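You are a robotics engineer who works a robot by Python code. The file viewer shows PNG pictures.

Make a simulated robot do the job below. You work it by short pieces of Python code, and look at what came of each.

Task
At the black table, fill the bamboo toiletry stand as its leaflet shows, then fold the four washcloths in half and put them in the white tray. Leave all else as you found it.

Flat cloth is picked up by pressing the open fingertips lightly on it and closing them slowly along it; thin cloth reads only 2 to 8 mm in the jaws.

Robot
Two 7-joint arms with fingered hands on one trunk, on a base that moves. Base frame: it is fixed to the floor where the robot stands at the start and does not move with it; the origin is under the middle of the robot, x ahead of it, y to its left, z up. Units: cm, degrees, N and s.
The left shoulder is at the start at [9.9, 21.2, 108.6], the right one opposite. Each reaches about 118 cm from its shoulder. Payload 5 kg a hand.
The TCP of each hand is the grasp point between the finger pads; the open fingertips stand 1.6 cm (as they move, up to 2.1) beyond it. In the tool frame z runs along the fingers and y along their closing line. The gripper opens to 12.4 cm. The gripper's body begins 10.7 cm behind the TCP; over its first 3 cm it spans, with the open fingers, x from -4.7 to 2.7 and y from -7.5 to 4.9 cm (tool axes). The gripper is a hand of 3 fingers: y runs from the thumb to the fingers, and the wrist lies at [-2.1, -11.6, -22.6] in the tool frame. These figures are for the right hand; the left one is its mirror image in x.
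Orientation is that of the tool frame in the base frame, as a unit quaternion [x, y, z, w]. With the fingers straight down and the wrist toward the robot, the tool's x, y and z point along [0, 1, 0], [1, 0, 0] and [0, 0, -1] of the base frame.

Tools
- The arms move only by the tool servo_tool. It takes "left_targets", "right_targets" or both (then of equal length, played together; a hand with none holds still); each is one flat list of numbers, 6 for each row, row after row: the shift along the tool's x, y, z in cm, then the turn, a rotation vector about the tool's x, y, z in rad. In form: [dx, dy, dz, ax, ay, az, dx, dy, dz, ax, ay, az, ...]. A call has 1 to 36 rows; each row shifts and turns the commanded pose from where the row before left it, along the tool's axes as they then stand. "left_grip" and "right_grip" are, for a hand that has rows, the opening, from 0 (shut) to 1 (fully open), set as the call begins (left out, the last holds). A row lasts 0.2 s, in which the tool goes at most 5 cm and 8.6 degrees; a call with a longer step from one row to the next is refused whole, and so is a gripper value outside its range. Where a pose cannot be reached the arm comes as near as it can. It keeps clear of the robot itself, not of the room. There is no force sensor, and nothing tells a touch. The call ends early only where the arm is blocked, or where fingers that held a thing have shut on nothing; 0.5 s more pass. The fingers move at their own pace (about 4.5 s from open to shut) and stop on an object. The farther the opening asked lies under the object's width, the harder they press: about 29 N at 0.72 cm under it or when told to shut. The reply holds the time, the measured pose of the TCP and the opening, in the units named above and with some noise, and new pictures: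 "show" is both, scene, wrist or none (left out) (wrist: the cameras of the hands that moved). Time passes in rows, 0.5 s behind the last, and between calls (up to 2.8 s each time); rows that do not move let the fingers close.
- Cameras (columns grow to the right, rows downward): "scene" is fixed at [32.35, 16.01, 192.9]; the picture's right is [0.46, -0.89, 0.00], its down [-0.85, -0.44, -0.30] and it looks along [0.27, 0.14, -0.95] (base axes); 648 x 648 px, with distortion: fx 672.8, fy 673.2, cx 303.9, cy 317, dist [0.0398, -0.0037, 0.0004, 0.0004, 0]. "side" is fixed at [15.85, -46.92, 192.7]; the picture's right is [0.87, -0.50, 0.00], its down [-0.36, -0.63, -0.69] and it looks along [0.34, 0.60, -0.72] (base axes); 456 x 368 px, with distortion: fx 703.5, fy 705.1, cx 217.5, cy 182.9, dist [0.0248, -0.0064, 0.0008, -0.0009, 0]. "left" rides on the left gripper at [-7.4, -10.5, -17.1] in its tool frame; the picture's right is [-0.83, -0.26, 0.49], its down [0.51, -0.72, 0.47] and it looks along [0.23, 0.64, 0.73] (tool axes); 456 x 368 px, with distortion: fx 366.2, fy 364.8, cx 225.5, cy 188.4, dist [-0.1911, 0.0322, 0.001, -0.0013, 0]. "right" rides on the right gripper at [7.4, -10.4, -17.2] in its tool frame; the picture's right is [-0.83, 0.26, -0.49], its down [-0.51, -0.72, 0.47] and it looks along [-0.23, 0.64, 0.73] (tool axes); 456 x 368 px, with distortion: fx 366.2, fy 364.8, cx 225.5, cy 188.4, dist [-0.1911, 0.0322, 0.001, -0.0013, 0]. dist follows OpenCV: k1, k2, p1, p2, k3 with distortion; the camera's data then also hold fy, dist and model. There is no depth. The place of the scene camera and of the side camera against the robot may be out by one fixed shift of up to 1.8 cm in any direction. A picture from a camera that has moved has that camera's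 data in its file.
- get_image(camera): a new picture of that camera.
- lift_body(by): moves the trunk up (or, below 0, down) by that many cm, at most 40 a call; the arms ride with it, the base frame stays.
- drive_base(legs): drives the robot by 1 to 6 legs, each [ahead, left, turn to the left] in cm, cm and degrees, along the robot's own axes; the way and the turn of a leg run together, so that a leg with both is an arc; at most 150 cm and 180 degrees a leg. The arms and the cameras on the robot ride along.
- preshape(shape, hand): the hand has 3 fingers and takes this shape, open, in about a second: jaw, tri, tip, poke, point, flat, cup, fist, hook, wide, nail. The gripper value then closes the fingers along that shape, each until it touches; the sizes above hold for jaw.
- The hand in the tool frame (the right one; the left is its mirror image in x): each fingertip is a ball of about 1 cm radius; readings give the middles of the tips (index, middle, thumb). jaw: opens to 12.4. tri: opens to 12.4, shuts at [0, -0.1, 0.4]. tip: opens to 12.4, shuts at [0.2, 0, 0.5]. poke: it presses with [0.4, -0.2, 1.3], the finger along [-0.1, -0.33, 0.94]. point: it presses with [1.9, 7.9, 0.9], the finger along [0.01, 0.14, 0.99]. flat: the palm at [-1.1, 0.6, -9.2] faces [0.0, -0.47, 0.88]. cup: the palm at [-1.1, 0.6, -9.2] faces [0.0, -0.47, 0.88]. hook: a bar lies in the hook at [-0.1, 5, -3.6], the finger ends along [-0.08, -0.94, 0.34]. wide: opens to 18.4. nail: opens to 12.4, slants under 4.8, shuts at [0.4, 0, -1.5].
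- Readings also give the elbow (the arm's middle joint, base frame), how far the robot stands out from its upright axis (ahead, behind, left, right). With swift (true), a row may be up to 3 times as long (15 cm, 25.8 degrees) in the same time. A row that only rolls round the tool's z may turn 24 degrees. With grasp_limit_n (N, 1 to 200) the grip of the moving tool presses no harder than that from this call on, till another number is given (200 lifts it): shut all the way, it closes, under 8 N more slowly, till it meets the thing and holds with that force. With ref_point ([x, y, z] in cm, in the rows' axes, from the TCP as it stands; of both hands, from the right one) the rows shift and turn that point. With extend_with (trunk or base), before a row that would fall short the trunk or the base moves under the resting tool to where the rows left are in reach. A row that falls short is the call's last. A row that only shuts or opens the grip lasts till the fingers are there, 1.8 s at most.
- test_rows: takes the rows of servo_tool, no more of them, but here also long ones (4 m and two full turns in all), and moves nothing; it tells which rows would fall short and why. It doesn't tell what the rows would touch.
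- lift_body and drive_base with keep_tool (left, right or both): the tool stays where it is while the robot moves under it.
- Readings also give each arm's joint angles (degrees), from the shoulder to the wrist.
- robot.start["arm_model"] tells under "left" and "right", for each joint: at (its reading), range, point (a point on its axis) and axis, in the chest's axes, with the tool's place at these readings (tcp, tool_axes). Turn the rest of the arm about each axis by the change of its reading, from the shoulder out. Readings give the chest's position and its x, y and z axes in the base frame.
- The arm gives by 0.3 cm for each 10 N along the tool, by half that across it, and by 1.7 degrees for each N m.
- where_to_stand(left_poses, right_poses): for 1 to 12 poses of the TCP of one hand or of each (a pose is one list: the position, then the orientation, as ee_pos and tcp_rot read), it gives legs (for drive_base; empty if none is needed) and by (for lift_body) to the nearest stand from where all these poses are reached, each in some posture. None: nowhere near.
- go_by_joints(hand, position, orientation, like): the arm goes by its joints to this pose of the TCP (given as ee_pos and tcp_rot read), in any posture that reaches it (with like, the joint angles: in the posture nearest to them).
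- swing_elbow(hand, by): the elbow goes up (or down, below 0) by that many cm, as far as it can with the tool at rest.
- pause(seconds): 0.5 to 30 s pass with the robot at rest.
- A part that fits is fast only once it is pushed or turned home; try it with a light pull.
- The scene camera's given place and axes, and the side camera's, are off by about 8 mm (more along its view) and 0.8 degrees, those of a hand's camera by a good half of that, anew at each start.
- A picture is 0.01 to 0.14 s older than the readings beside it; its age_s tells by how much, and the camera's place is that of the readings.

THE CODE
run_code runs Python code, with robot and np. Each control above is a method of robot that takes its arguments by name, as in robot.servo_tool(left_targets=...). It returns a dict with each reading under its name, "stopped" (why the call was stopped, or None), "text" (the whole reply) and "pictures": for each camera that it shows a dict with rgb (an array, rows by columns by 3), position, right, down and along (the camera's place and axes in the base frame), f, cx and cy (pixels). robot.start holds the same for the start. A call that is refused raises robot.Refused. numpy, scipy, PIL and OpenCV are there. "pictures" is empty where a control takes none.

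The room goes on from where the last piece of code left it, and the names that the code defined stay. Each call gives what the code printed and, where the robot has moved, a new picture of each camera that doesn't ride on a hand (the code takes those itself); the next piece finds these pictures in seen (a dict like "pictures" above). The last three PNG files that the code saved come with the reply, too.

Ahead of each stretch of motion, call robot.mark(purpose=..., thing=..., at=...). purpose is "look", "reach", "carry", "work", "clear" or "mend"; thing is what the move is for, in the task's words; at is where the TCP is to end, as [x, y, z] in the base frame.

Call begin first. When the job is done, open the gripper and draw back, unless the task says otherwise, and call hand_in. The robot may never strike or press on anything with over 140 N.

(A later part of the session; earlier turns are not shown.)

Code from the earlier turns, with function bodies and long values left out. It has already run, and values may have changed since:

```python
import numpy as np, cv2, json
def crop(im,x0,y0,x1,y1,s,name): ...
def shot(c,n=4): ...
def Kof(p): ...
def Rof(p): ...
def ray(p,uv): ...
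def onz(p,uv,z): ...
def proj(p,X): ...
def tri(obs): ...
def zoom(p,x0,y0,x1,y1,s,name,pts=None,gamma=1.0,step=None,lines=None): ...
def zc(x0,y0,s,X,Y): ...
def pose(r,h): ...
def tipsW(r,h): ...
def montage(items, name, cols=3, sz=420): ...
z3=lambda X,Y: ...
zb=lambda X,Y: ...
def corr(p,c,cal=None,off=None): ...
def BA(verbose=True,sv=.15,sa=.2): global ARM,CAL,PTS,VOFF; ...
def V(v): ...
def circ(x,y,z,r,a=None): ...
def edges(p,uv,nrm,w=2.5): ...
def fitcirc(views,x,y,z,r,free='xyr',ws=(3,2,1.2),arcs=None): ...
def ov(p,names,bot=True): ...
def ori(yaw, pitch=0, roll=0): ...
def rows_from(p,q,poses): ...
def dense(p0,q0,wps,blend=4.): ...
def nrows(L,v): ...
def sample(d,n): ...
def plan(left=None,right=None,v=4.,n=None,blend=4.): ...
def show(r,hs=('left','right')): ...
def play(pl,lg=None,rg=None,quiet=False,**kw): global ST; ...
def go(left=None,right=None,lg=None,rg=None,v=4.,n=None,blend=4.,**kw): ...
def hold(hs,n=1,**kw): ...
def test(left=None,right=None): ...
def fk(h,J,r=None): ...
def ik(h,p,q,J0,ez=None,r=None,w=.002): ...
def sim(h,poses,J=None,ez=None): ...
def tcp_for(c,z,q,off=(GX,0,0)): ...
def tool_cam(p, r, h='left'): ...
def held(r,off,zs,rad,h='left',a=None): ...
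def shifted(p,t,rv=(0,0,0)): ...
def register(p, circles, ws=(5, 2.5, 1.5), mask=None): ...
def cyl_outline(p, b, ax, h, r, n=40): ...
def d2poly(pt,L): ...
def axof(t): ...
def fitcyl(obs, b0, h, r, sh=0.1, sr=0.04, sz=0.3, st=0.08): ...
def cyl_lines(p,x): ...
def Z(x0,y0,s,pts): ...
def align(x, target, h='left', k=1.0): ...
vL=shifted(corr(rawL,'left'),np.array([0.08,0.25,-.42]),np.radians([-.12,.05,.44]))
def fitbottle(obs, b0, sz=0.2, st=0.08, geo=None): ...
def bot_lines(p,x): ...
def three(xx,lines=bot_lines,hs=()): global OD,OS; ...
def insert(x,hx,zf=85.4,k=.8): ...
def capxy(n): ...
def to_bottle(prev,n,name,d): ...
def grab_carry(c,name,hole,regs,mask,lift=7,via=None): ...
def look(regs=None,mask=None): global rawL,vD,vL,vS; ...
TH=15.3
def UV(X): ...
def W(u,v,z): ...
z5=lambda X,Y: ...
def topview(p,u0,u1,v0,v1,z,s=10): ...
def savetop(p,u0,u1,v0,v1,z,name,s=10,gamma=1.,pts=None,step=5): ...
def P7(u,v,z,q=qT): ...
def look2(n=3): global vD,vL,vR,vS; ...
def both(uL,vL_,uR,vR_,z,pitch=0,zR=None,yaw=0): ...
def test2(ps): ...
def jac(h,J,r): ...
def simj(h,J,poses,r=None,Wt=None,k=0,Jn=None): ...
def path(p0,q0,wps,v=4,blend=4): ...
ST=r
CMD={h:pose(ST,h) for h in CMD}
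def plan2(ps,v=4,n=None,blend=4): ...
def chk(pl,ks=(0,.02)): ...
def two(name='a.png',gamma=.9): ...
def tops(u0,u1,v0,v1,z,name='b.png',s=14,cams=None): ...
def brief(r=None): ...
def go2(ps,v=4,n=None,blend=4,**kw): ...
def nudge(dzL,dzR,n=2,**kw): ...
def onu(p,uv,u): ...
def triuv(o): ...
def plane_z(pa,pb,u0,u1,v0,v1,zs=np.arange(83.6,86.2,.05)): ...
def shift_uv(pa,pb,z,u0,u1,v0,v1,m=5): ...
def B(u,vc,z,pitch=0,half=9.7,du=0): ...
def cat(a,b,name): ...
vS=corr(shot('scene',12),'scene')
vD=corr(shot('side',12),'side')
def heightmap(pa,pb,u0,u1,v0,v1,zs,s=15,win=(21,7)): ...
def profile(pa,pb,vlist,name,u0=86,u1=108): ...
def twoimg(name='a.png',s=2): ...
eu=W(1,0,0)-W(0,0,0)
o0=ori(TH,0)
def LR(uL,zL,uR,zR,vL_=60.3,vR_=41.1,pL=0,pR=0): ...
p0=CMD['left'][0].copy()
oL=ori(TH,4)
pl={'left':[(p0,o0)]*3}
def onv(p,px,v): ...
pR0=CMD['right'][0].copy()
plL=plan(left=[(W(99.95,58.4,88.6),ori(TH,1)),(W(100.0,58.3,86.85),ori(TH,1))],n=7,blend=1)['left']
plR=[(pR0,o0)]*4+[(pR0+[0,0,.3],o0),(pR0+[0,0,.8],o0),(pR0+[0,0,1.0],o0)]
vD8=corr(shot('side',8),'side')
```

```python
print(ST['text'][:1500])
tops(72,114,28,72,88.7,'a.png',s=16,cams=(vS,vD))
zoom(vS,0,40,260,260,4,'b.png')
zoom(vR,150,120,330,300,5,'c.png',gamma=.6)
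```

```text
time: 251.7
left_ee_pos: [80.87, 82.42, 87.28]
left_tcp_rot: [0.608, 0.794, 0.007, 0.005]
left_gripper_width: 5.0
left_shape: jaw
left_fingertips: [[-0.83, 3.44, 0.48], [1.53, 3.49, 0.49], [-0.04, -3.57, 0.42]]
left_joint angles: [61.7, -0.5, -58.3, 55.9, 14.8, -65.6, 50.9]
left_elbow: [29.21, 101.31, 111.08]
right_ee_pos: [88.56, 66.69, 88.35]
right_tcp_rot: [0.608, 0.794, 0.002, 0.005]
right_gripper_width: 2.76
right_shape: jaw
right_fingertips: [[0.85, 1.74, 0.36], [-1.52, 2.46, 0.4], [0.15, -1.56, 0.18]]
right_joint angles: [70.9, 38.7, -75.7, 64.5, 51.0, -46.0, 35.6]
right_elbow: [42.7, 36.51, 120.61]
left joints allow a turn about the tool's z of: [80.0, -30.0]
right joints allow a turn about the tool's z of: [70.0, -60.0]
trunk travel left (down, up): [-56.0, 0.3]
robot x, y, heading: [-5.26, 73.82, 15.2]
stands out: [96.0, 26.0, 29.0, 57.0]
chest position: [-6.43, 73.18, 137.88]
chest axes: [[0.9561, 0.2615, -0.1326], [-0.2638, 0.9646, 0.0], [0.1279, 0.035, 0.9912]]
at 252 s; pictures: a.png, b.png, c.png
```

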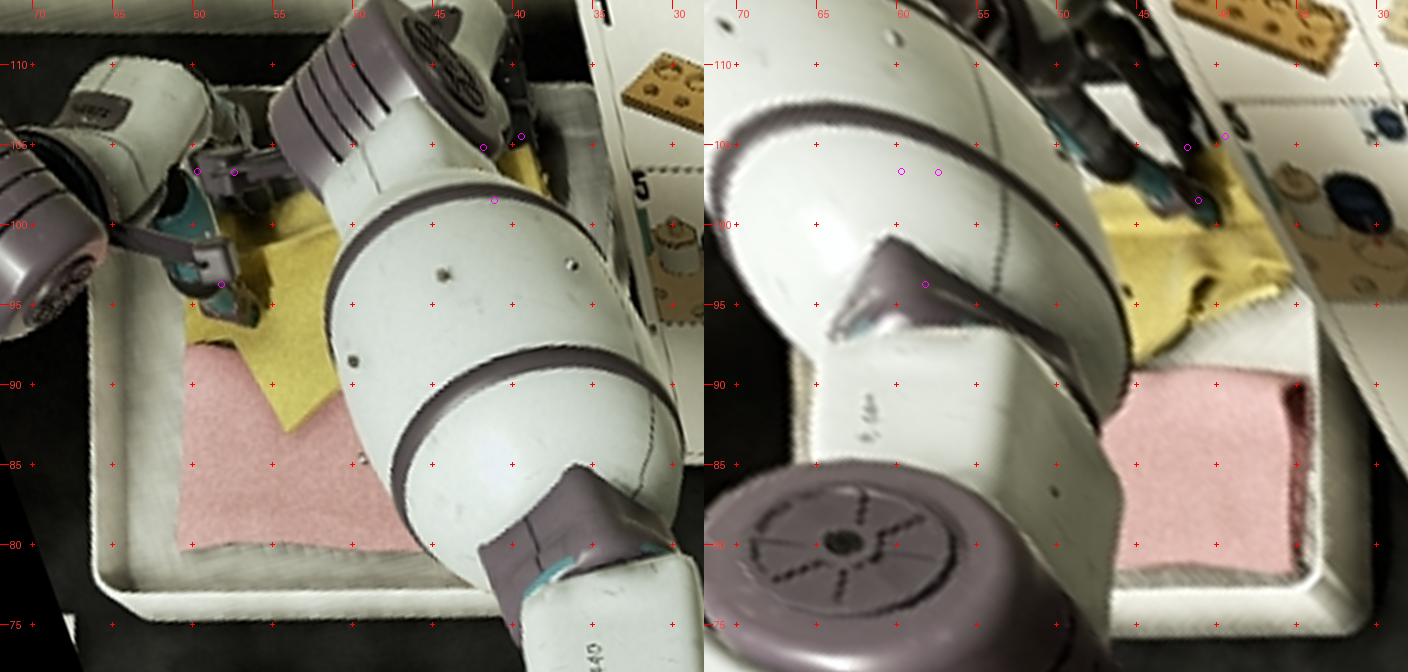

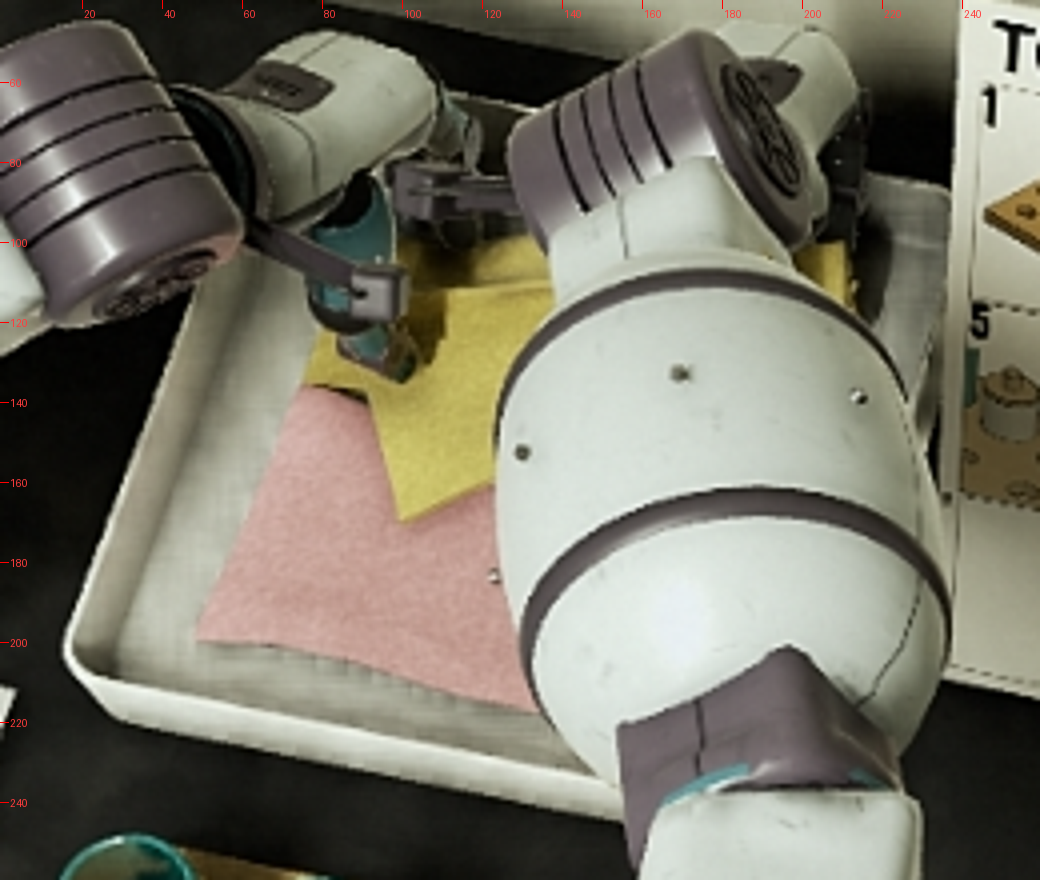

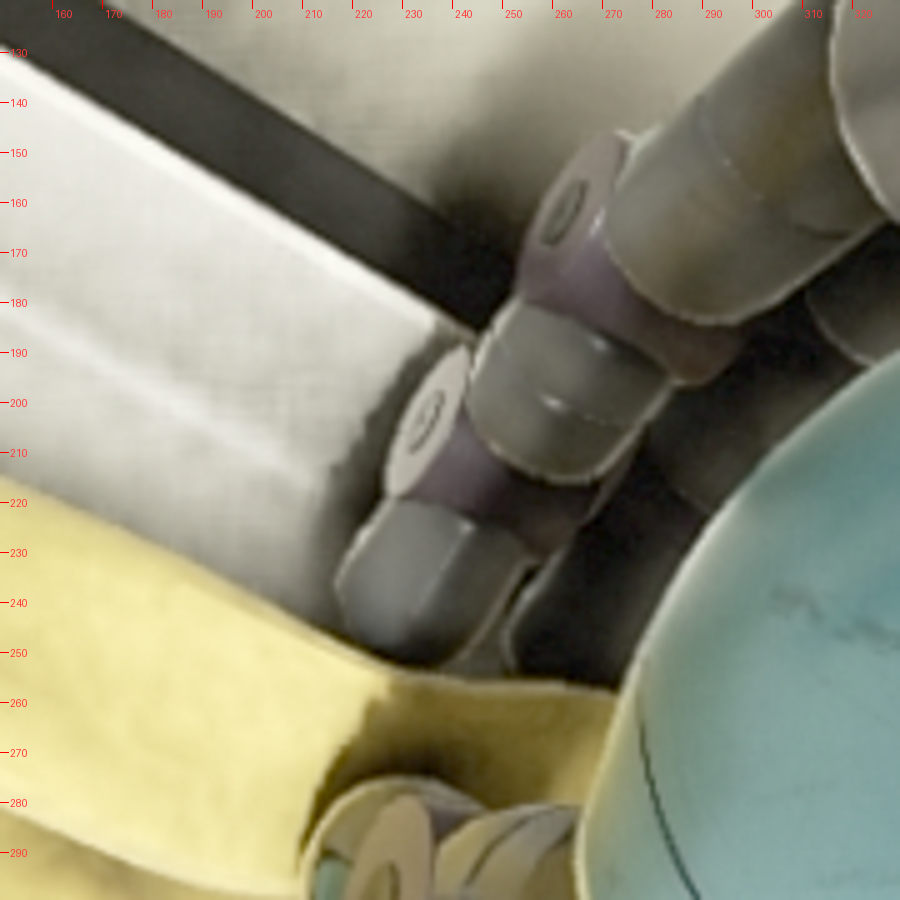

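```python
r=robot.get_image(camera='right');print([k for k in r if k!='pictures']);print(r.get('right_fingertips'),r.get('right_gripper_width'))
look2(6)
zs=np.arange(83.5,90.01,.1)
profile(vL,vR,[43,45,48,52],'a.png',u0=92,u1=110)
twoimg('b.png')
tops(92,110,34,66,86.3,'c.png',s=28)
```

```text
['stopped', 'text', 'taken']
None None
at 252 s; pictures: a.png, b.png, c.png
```

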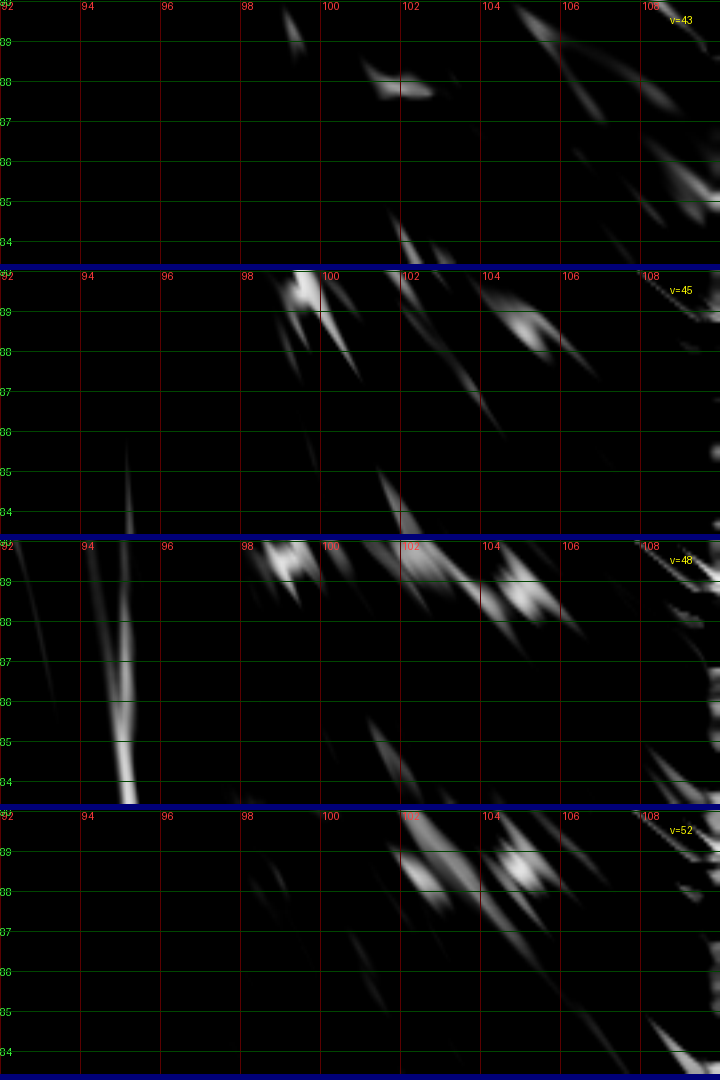

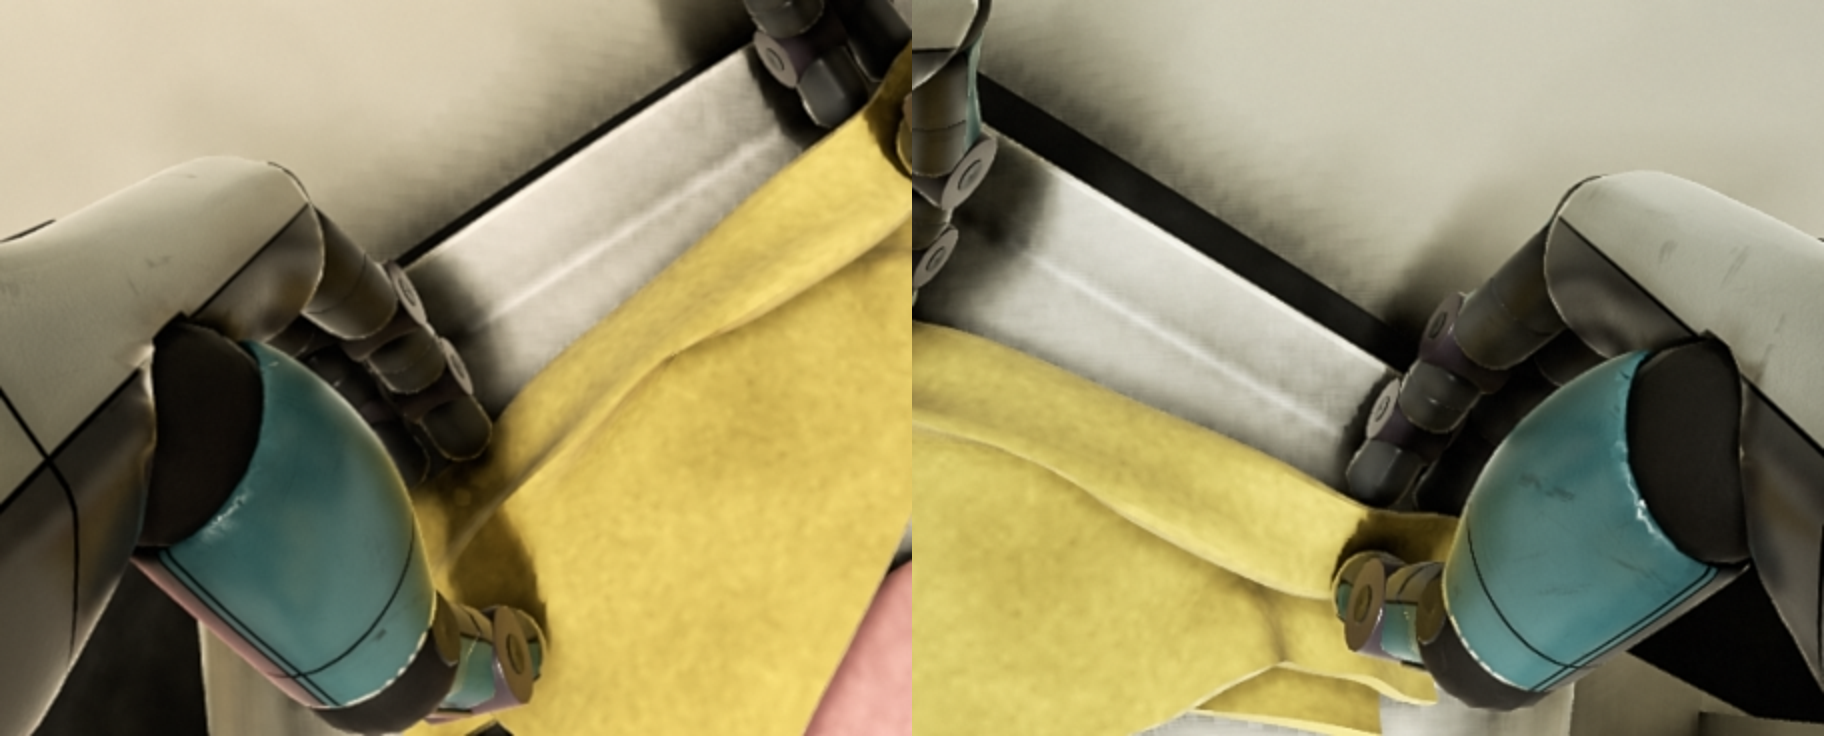

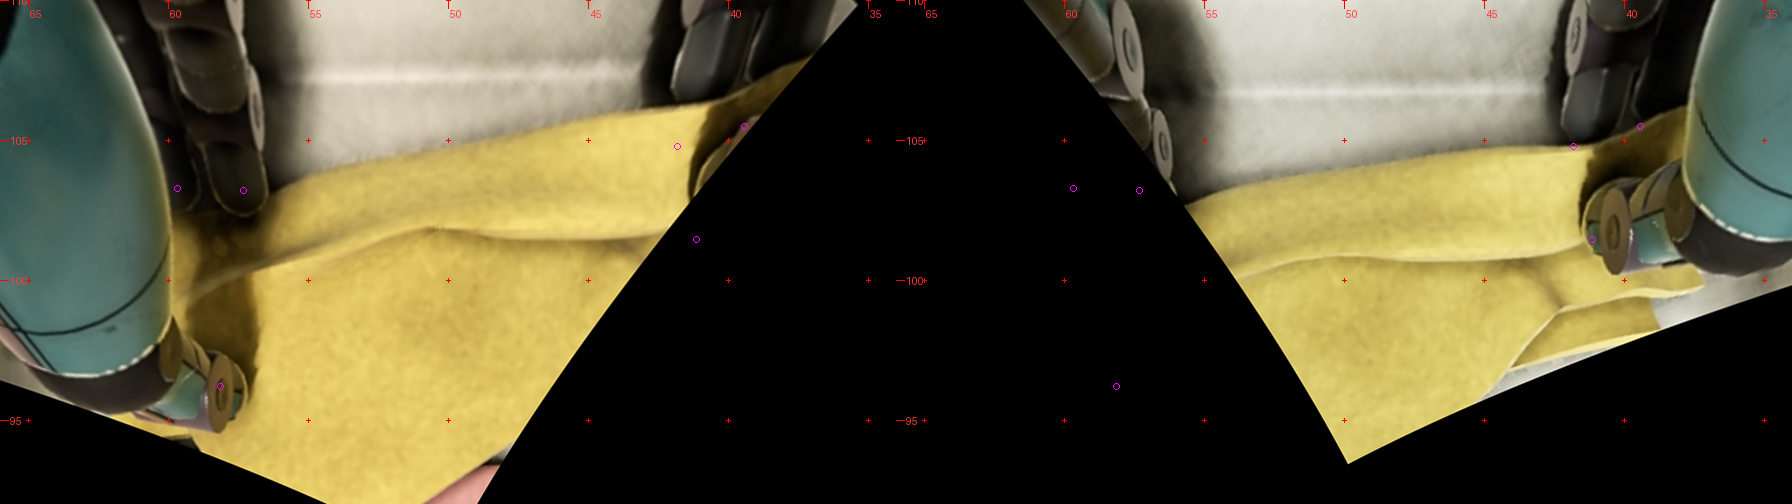

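```python
p,q=pose(ST,'right')
nom=np.array([[.8,2.55,.45],[-1.55,2.55,.45],[0,-2.6,.42]])
print(proj(vR,tipsW(ST,'right')),proj(vR,p+q.apply(nom)))
zoom(vR,170,190,310,350,6,'a.png',gamma=.7,pts=np.r_[proj(vR,tipsW(ST,'right')),proj(vR,p+q.apply(nom))])
zoom(vL,350,0,456,110,8,'b.png',gamma=.6)
```

```text
[[232.7191182  239.62573326]
 [266.03507535 248.13727323]
 [229.8594352  291.85801972]] [[235.91754582 230.07753145]
 [266.23916266 247.48048553]
 [225.05692463 310.79263086]]
at 252 s; pictures: a.png, b.png
```

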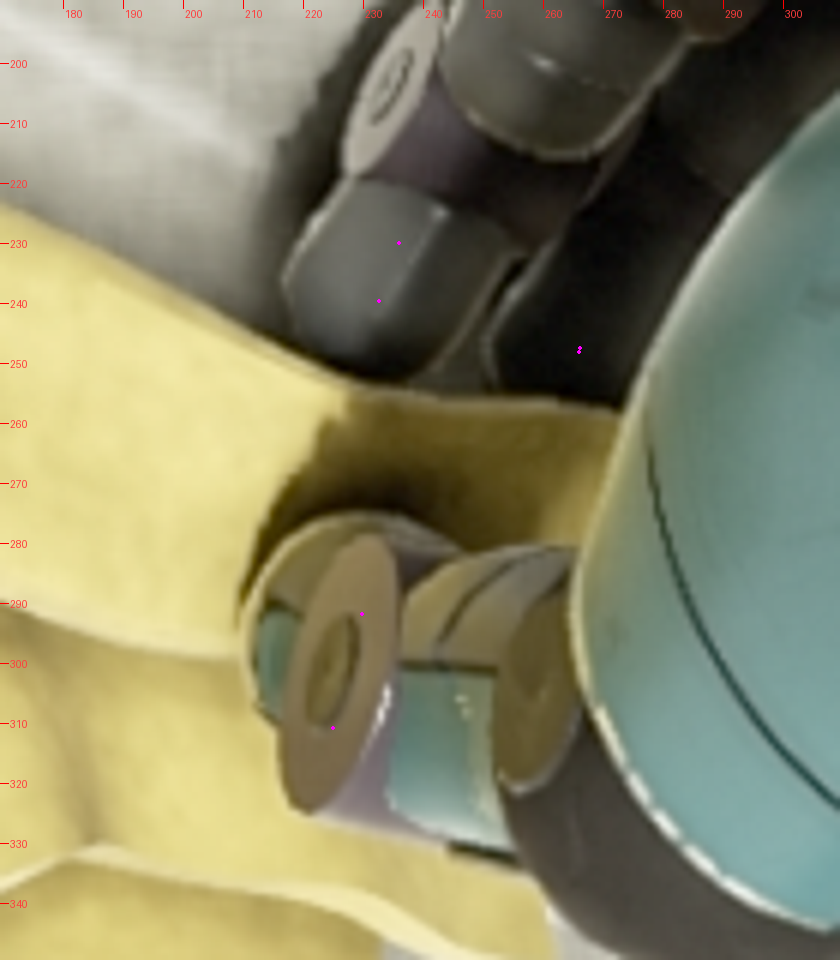

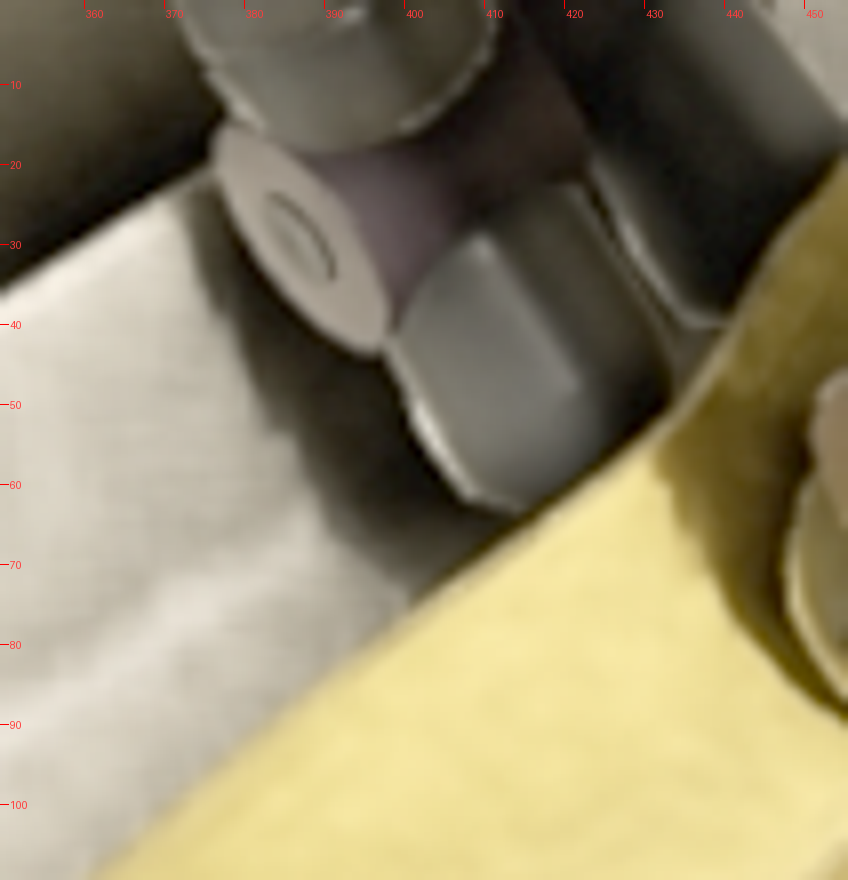

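```python
oL=ori(TH,6);oR=ori(TH,5)
plL=plan(left=[(W(100.2,57.8,87.9),ori(TH,3)),(W(100.45,56.95,87.9),oL),(W(100.45,56.9,86.95),oL)],n=6,blend=.5)['left']
plR=plan(right=[(W(103.1,41.1,86.55),oR)],n=6)['right']
r=play({'left':plL,'right':plR},lg=5.0,rg=2.3,quiet=True,grasp_limit_n=7);brief()
for h in('left','right'):
    T=tipsW(ST,h);print(h,np.c_[UV(T),T[:,2]].round(2))
look2(4);twoimg();pre=(vL,vR)
vD8=corr(shot('side',8),'side');zoom(vD8,180,55,250,115,14,'c.png')
```

```text
left uvz [100.15  56.77] 87.46 errz 0.51 rot [-0.2  0.  -0.2] w 5.0 tips [[-0.83, 3.44, 0.48], [1.53, 3.49, 0.49], [-0.04, -3.57, 0.42]] elbow [55. 90.] 110.59 J [ 61.  -0. -61.  57.  10. -63.  56.]
right uvz [103.09  40.89] 87.27 errz 0.72 rot [-0.2 -0.5 -0.3] w 1.89 tips [[0.87, 1.84, 0.48], [-1.5, 2.0, 0.54], [-0.06, -1.81, 0.31]] elbow [50. 23.] 119.81 J [ 69.  40. -76.  67.  44. -41.  42.]
left [[103.62  55.92  87.34]
 [103.68  58.28  87.33]
 [ 96.64  56.73  86.67]]
right [[104.97  41.74  86.96]
 [105.13  39.37  86.93]
 [101.32  40.83  86.79]]
at 253 s; pictures: scene, side, a.png, c.png
```

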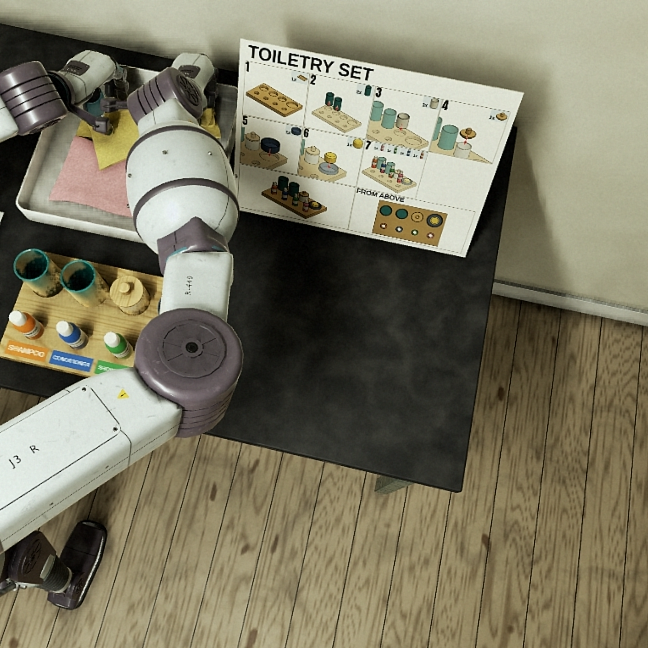

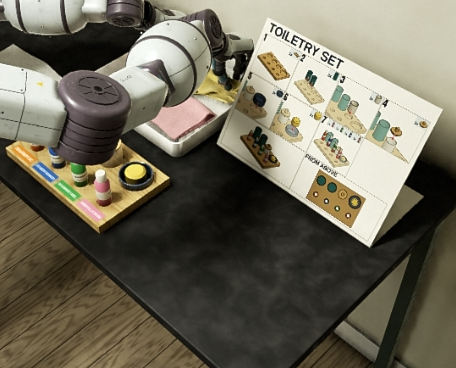

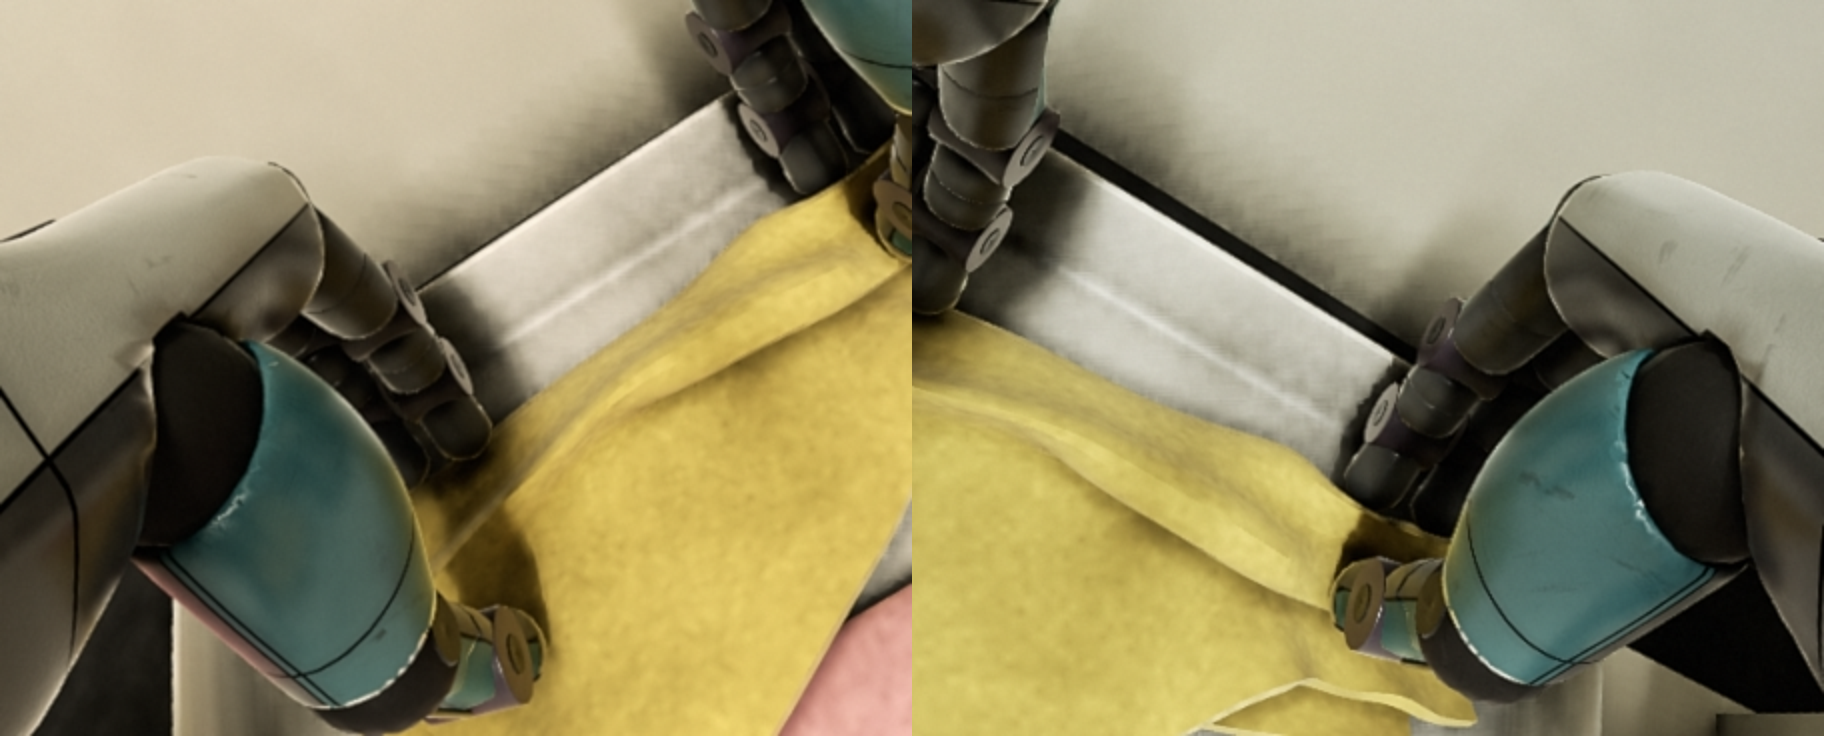

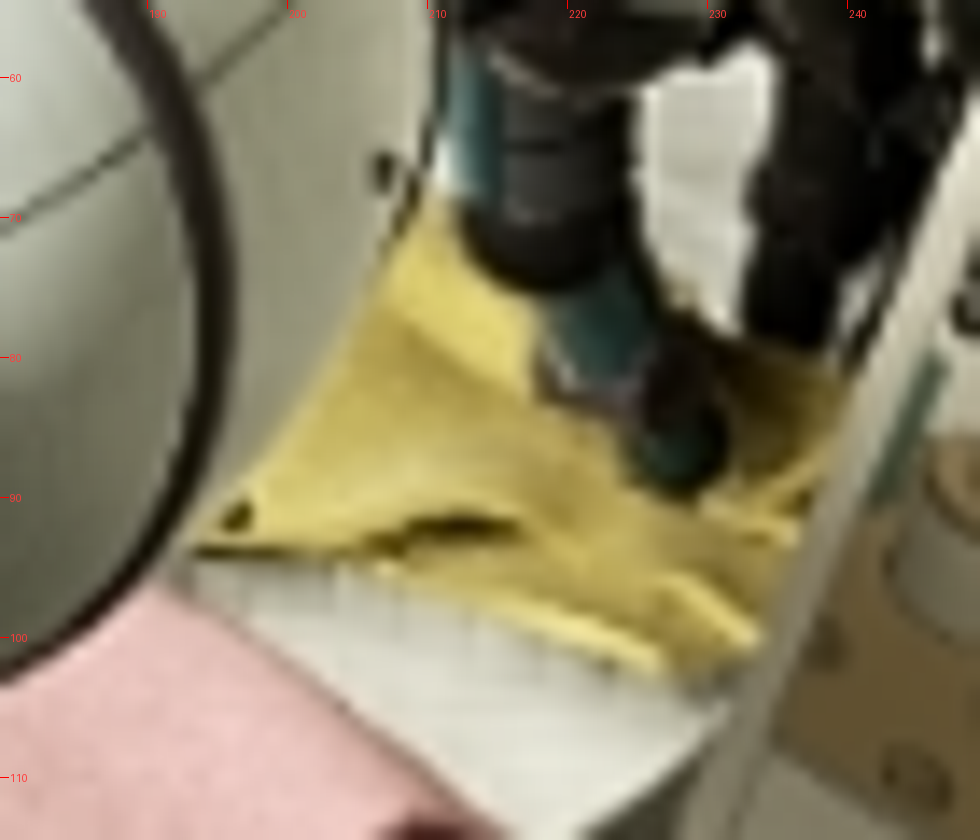

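```python
n=9
pLa=CMD['left'][0].copy();pRa=CMD['right'][0].copy();ev=W(0,1,0)-W(0,0,0)
ss=[(k+1)/n for k in range(n)]
plL=[(pLa+eu*1.3*s+ev*3.0*s+np.array([0,0,-0.12*min(1,3*s)-0.12*s]),oL) for s in ss]
plR=[(pRa+eu*0.5*min(1,2*s),oR) for s in ss]
r=play({'left':plL,'right':plR},lg=2.6,rg=0,quiet=True,grasp_limit_n=7);brief()
for h in('left','right'):
    T=tipsW(ST,h);print(h,np.c_[UV(T),T[:,2]].round(2))
look2(4);twoimg()
tops(84,110,44,68,86,'b.png',s=28,cams=(vS,vL))
vD8=corr(shot('side',8),'side');zoom(vD8,180,55,250,115,14,'c.png')
```

```text
left uvz [101.43  59.69] 87.21 errz 0.5 rot [-0.3 -0.1 -0.2] w 2.06 tips [[-0.74, 1.95, 0.53], [1.52, 1.88, 0.52], [-0.3, -1.9, 0.3]] elbow [55. 92.] 110.61 J [ 61.   2. -60.  57.  11. -61.  54.]
right uvz [103.6   40.95] 87.27 errz 0.72 rot [-0.1 -0.4 -0.3] w 1.12 tips [[0.92, 1.3, 0.45], [-1.5, 1.61, 0.33], [0.14, -1.02, 0.2]] elbow [50. 23.] 119.8 J [ 69.  39. -76.  66.  45. -41.  41.]
left [[103.42  58.94  86.89]
 [103.35  61.2   86.88]
 [ 99.57  59.4   86.71]]
right [[104.94  41.86  86.94]
 [105.22  39.43  87.1 ]
 [102.6   41.09  86.97]]
at 256 s; pictures: scene, side, a.png, b.png, c.png
```

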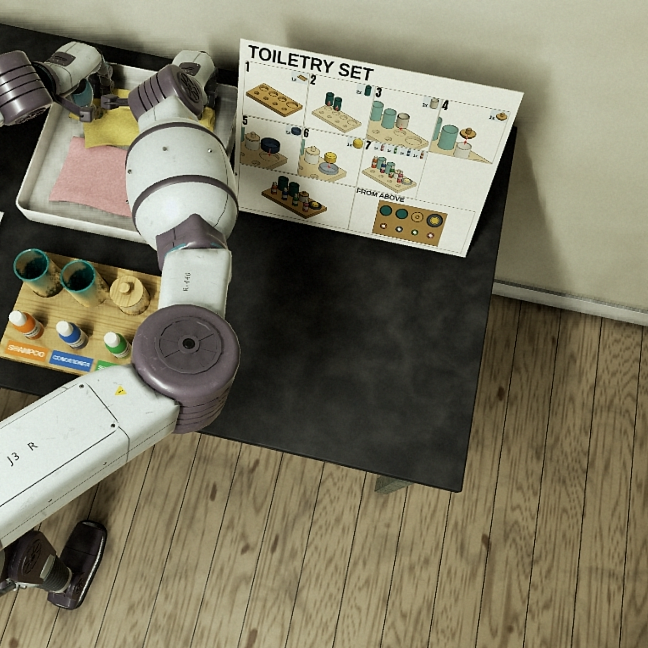

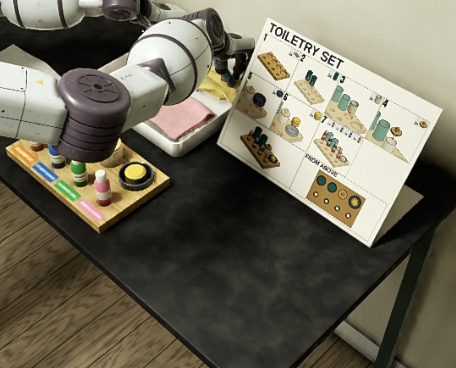

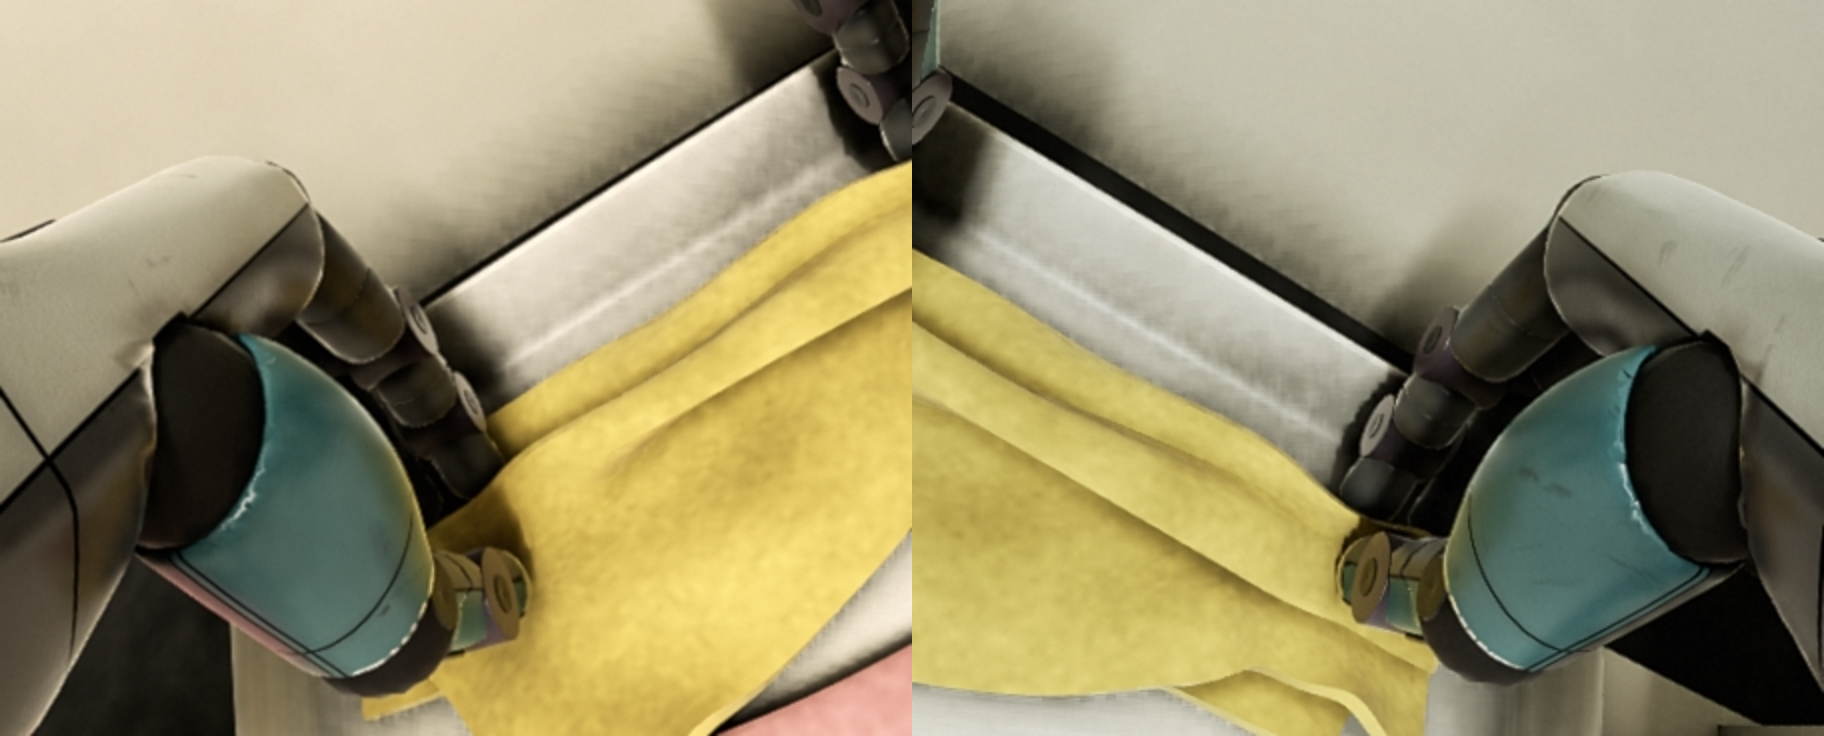

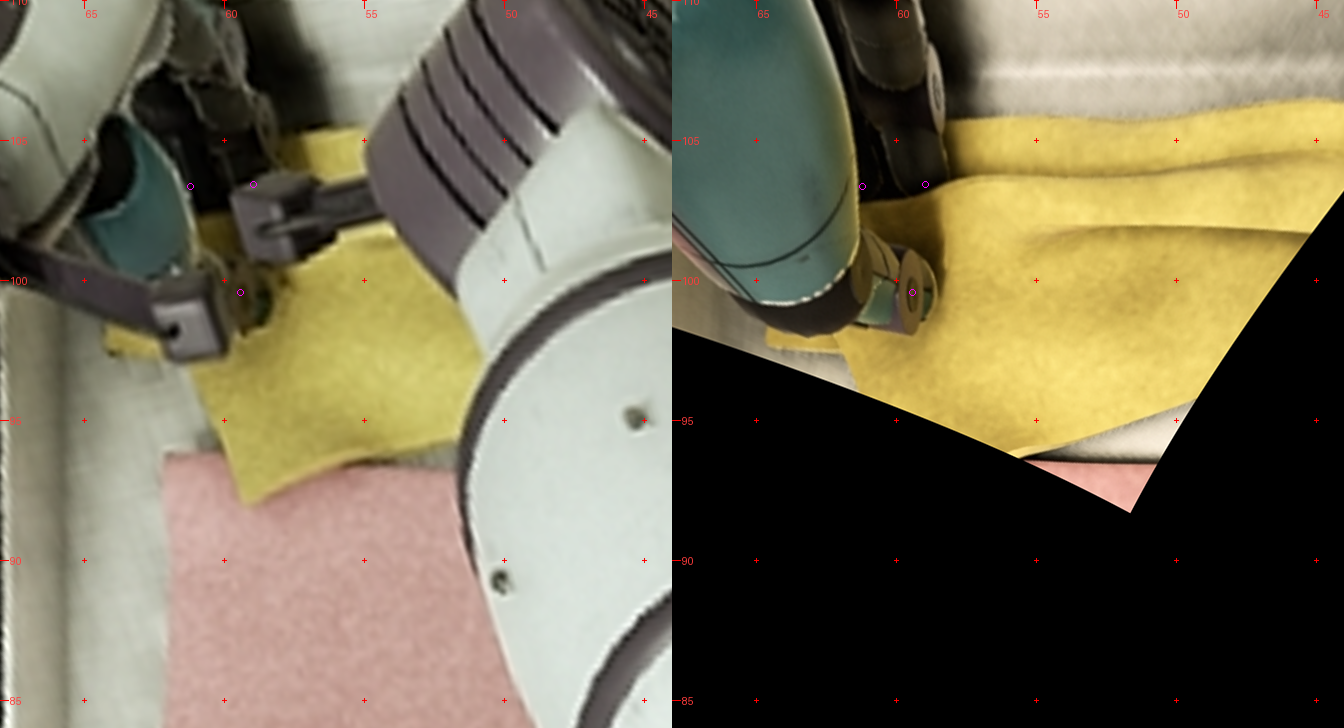

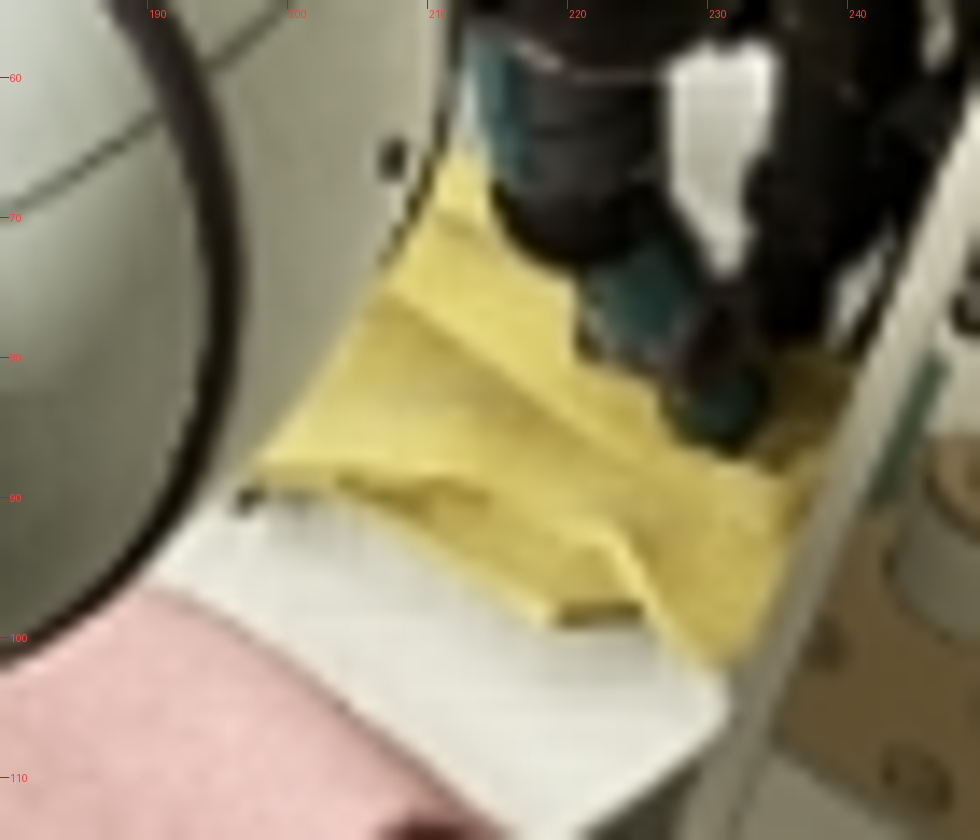

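```python
pLa=CMD['left'][0].copy()
pl=plan(left=[(pLa+[0,0,1.9],oL),(pLa+eu*1.7+ev*0.3+[0,0,2.1],ori(TH,3))],n=5,blend=.8)
r=play(pl,quiet=True);brief()
look2(5);twoimg()
tops(88,110,48,68,86,'b.png',s=36,cams=(vS,vL))
zs=np.arange(84.5,90.01,.1)
print(plane_z(pre[0],vL,95,98,52,56,zs=zs))
```

```text
left uvz [103.13  59.96] 89.24 errz 0.43 rot [-0.1 -0.  -0.1] w 2.62 tips [[-0.74, 2.33, 0.57], [1.44, 2.17, 0.45], [0.05, -2.39, 0.24]] elbow [56. 90.] 112.78 J [ 64.  -0. -58.  52.  16. -62.  49.]
right uvz [103.62  40.9 ] 87.26 errz 0.71 rot [-0.2 -0.5 -0.3] w 1.12 tips [[0.75, 1.27, 0.4], [-1.5, 1.52, 0.41], [0.14, -1.02, 0.2]] elbow [50. 23.] 119.8 J [ 69.  39. -76.  66.  45. -41.  41.]
(np.float64(85.2), np.float32(0.35))
at 257 s; pictures: scene, side, a.png, b.png
```

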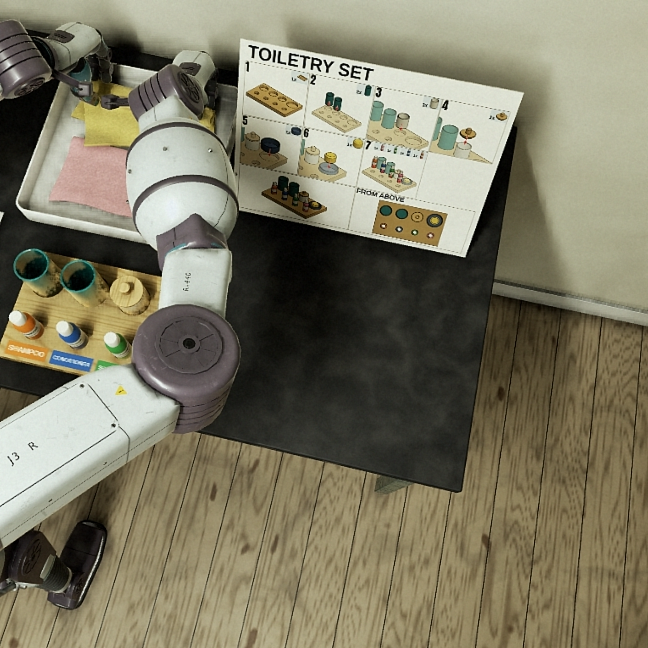

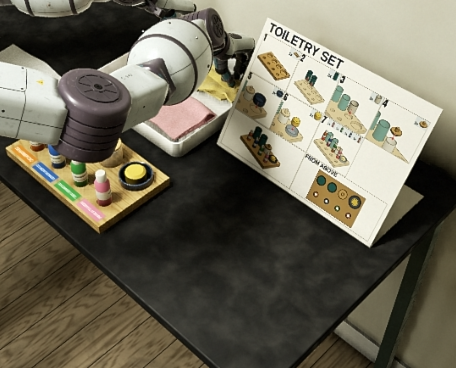

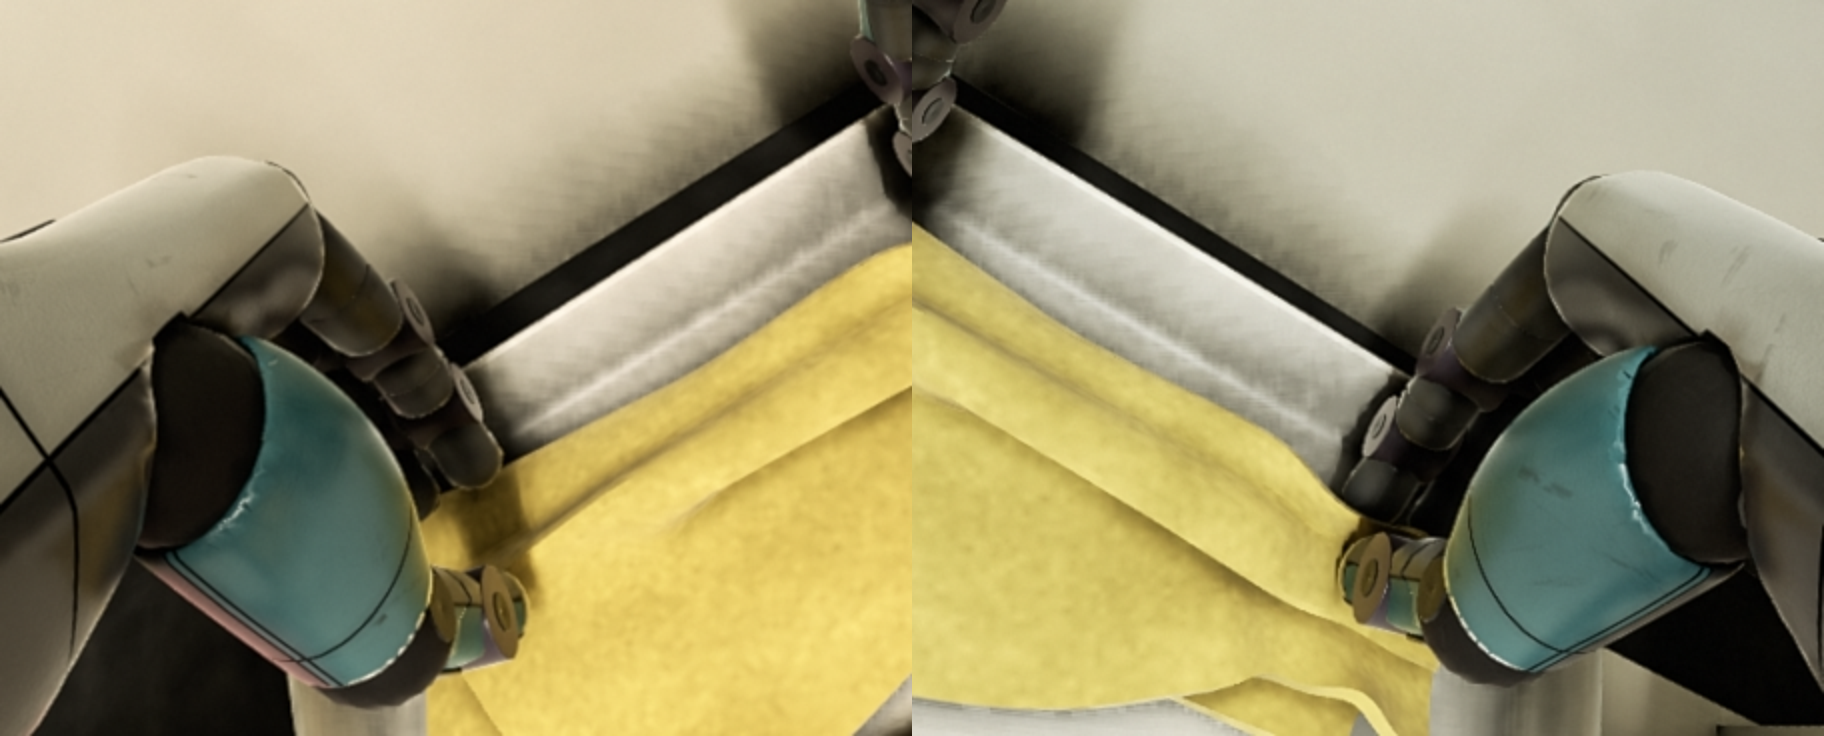

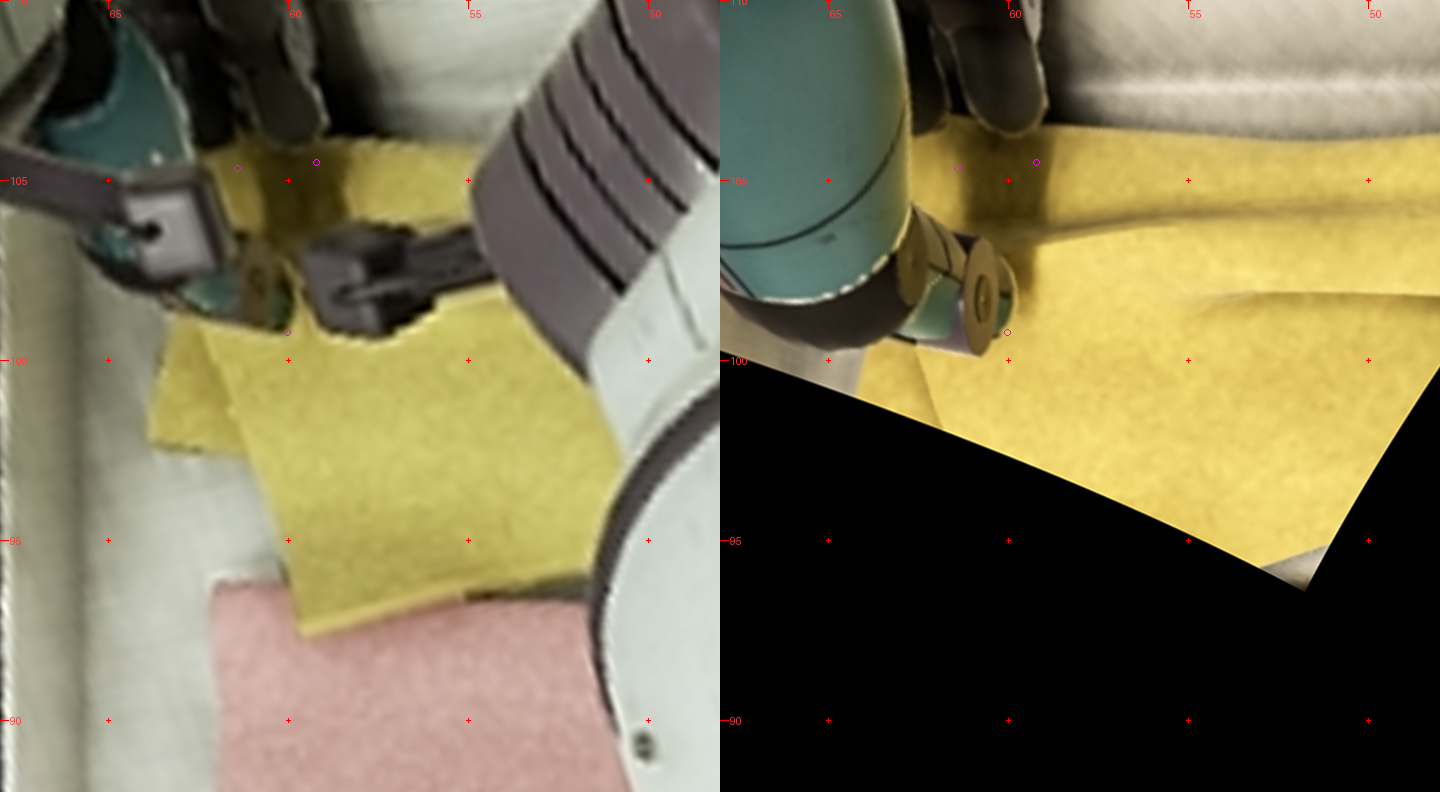

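```python
vD8=corr(shot('side',10),'side')
savetop(vD8,86,108,32,56,85.6,'a.png',s=36,step=2,pts=UV(tipsW(ST,'right')))
savetop(vR,90,110,32,58,85.0,'b.png',s=36,step=2,pts=UV(tipsW(ST,'right')))
zoom(vR,90,240,290,368,5,'c.png',gamma=1.4)
```

```text
at 257 s; pictures: a.png, b.png, c.png
```

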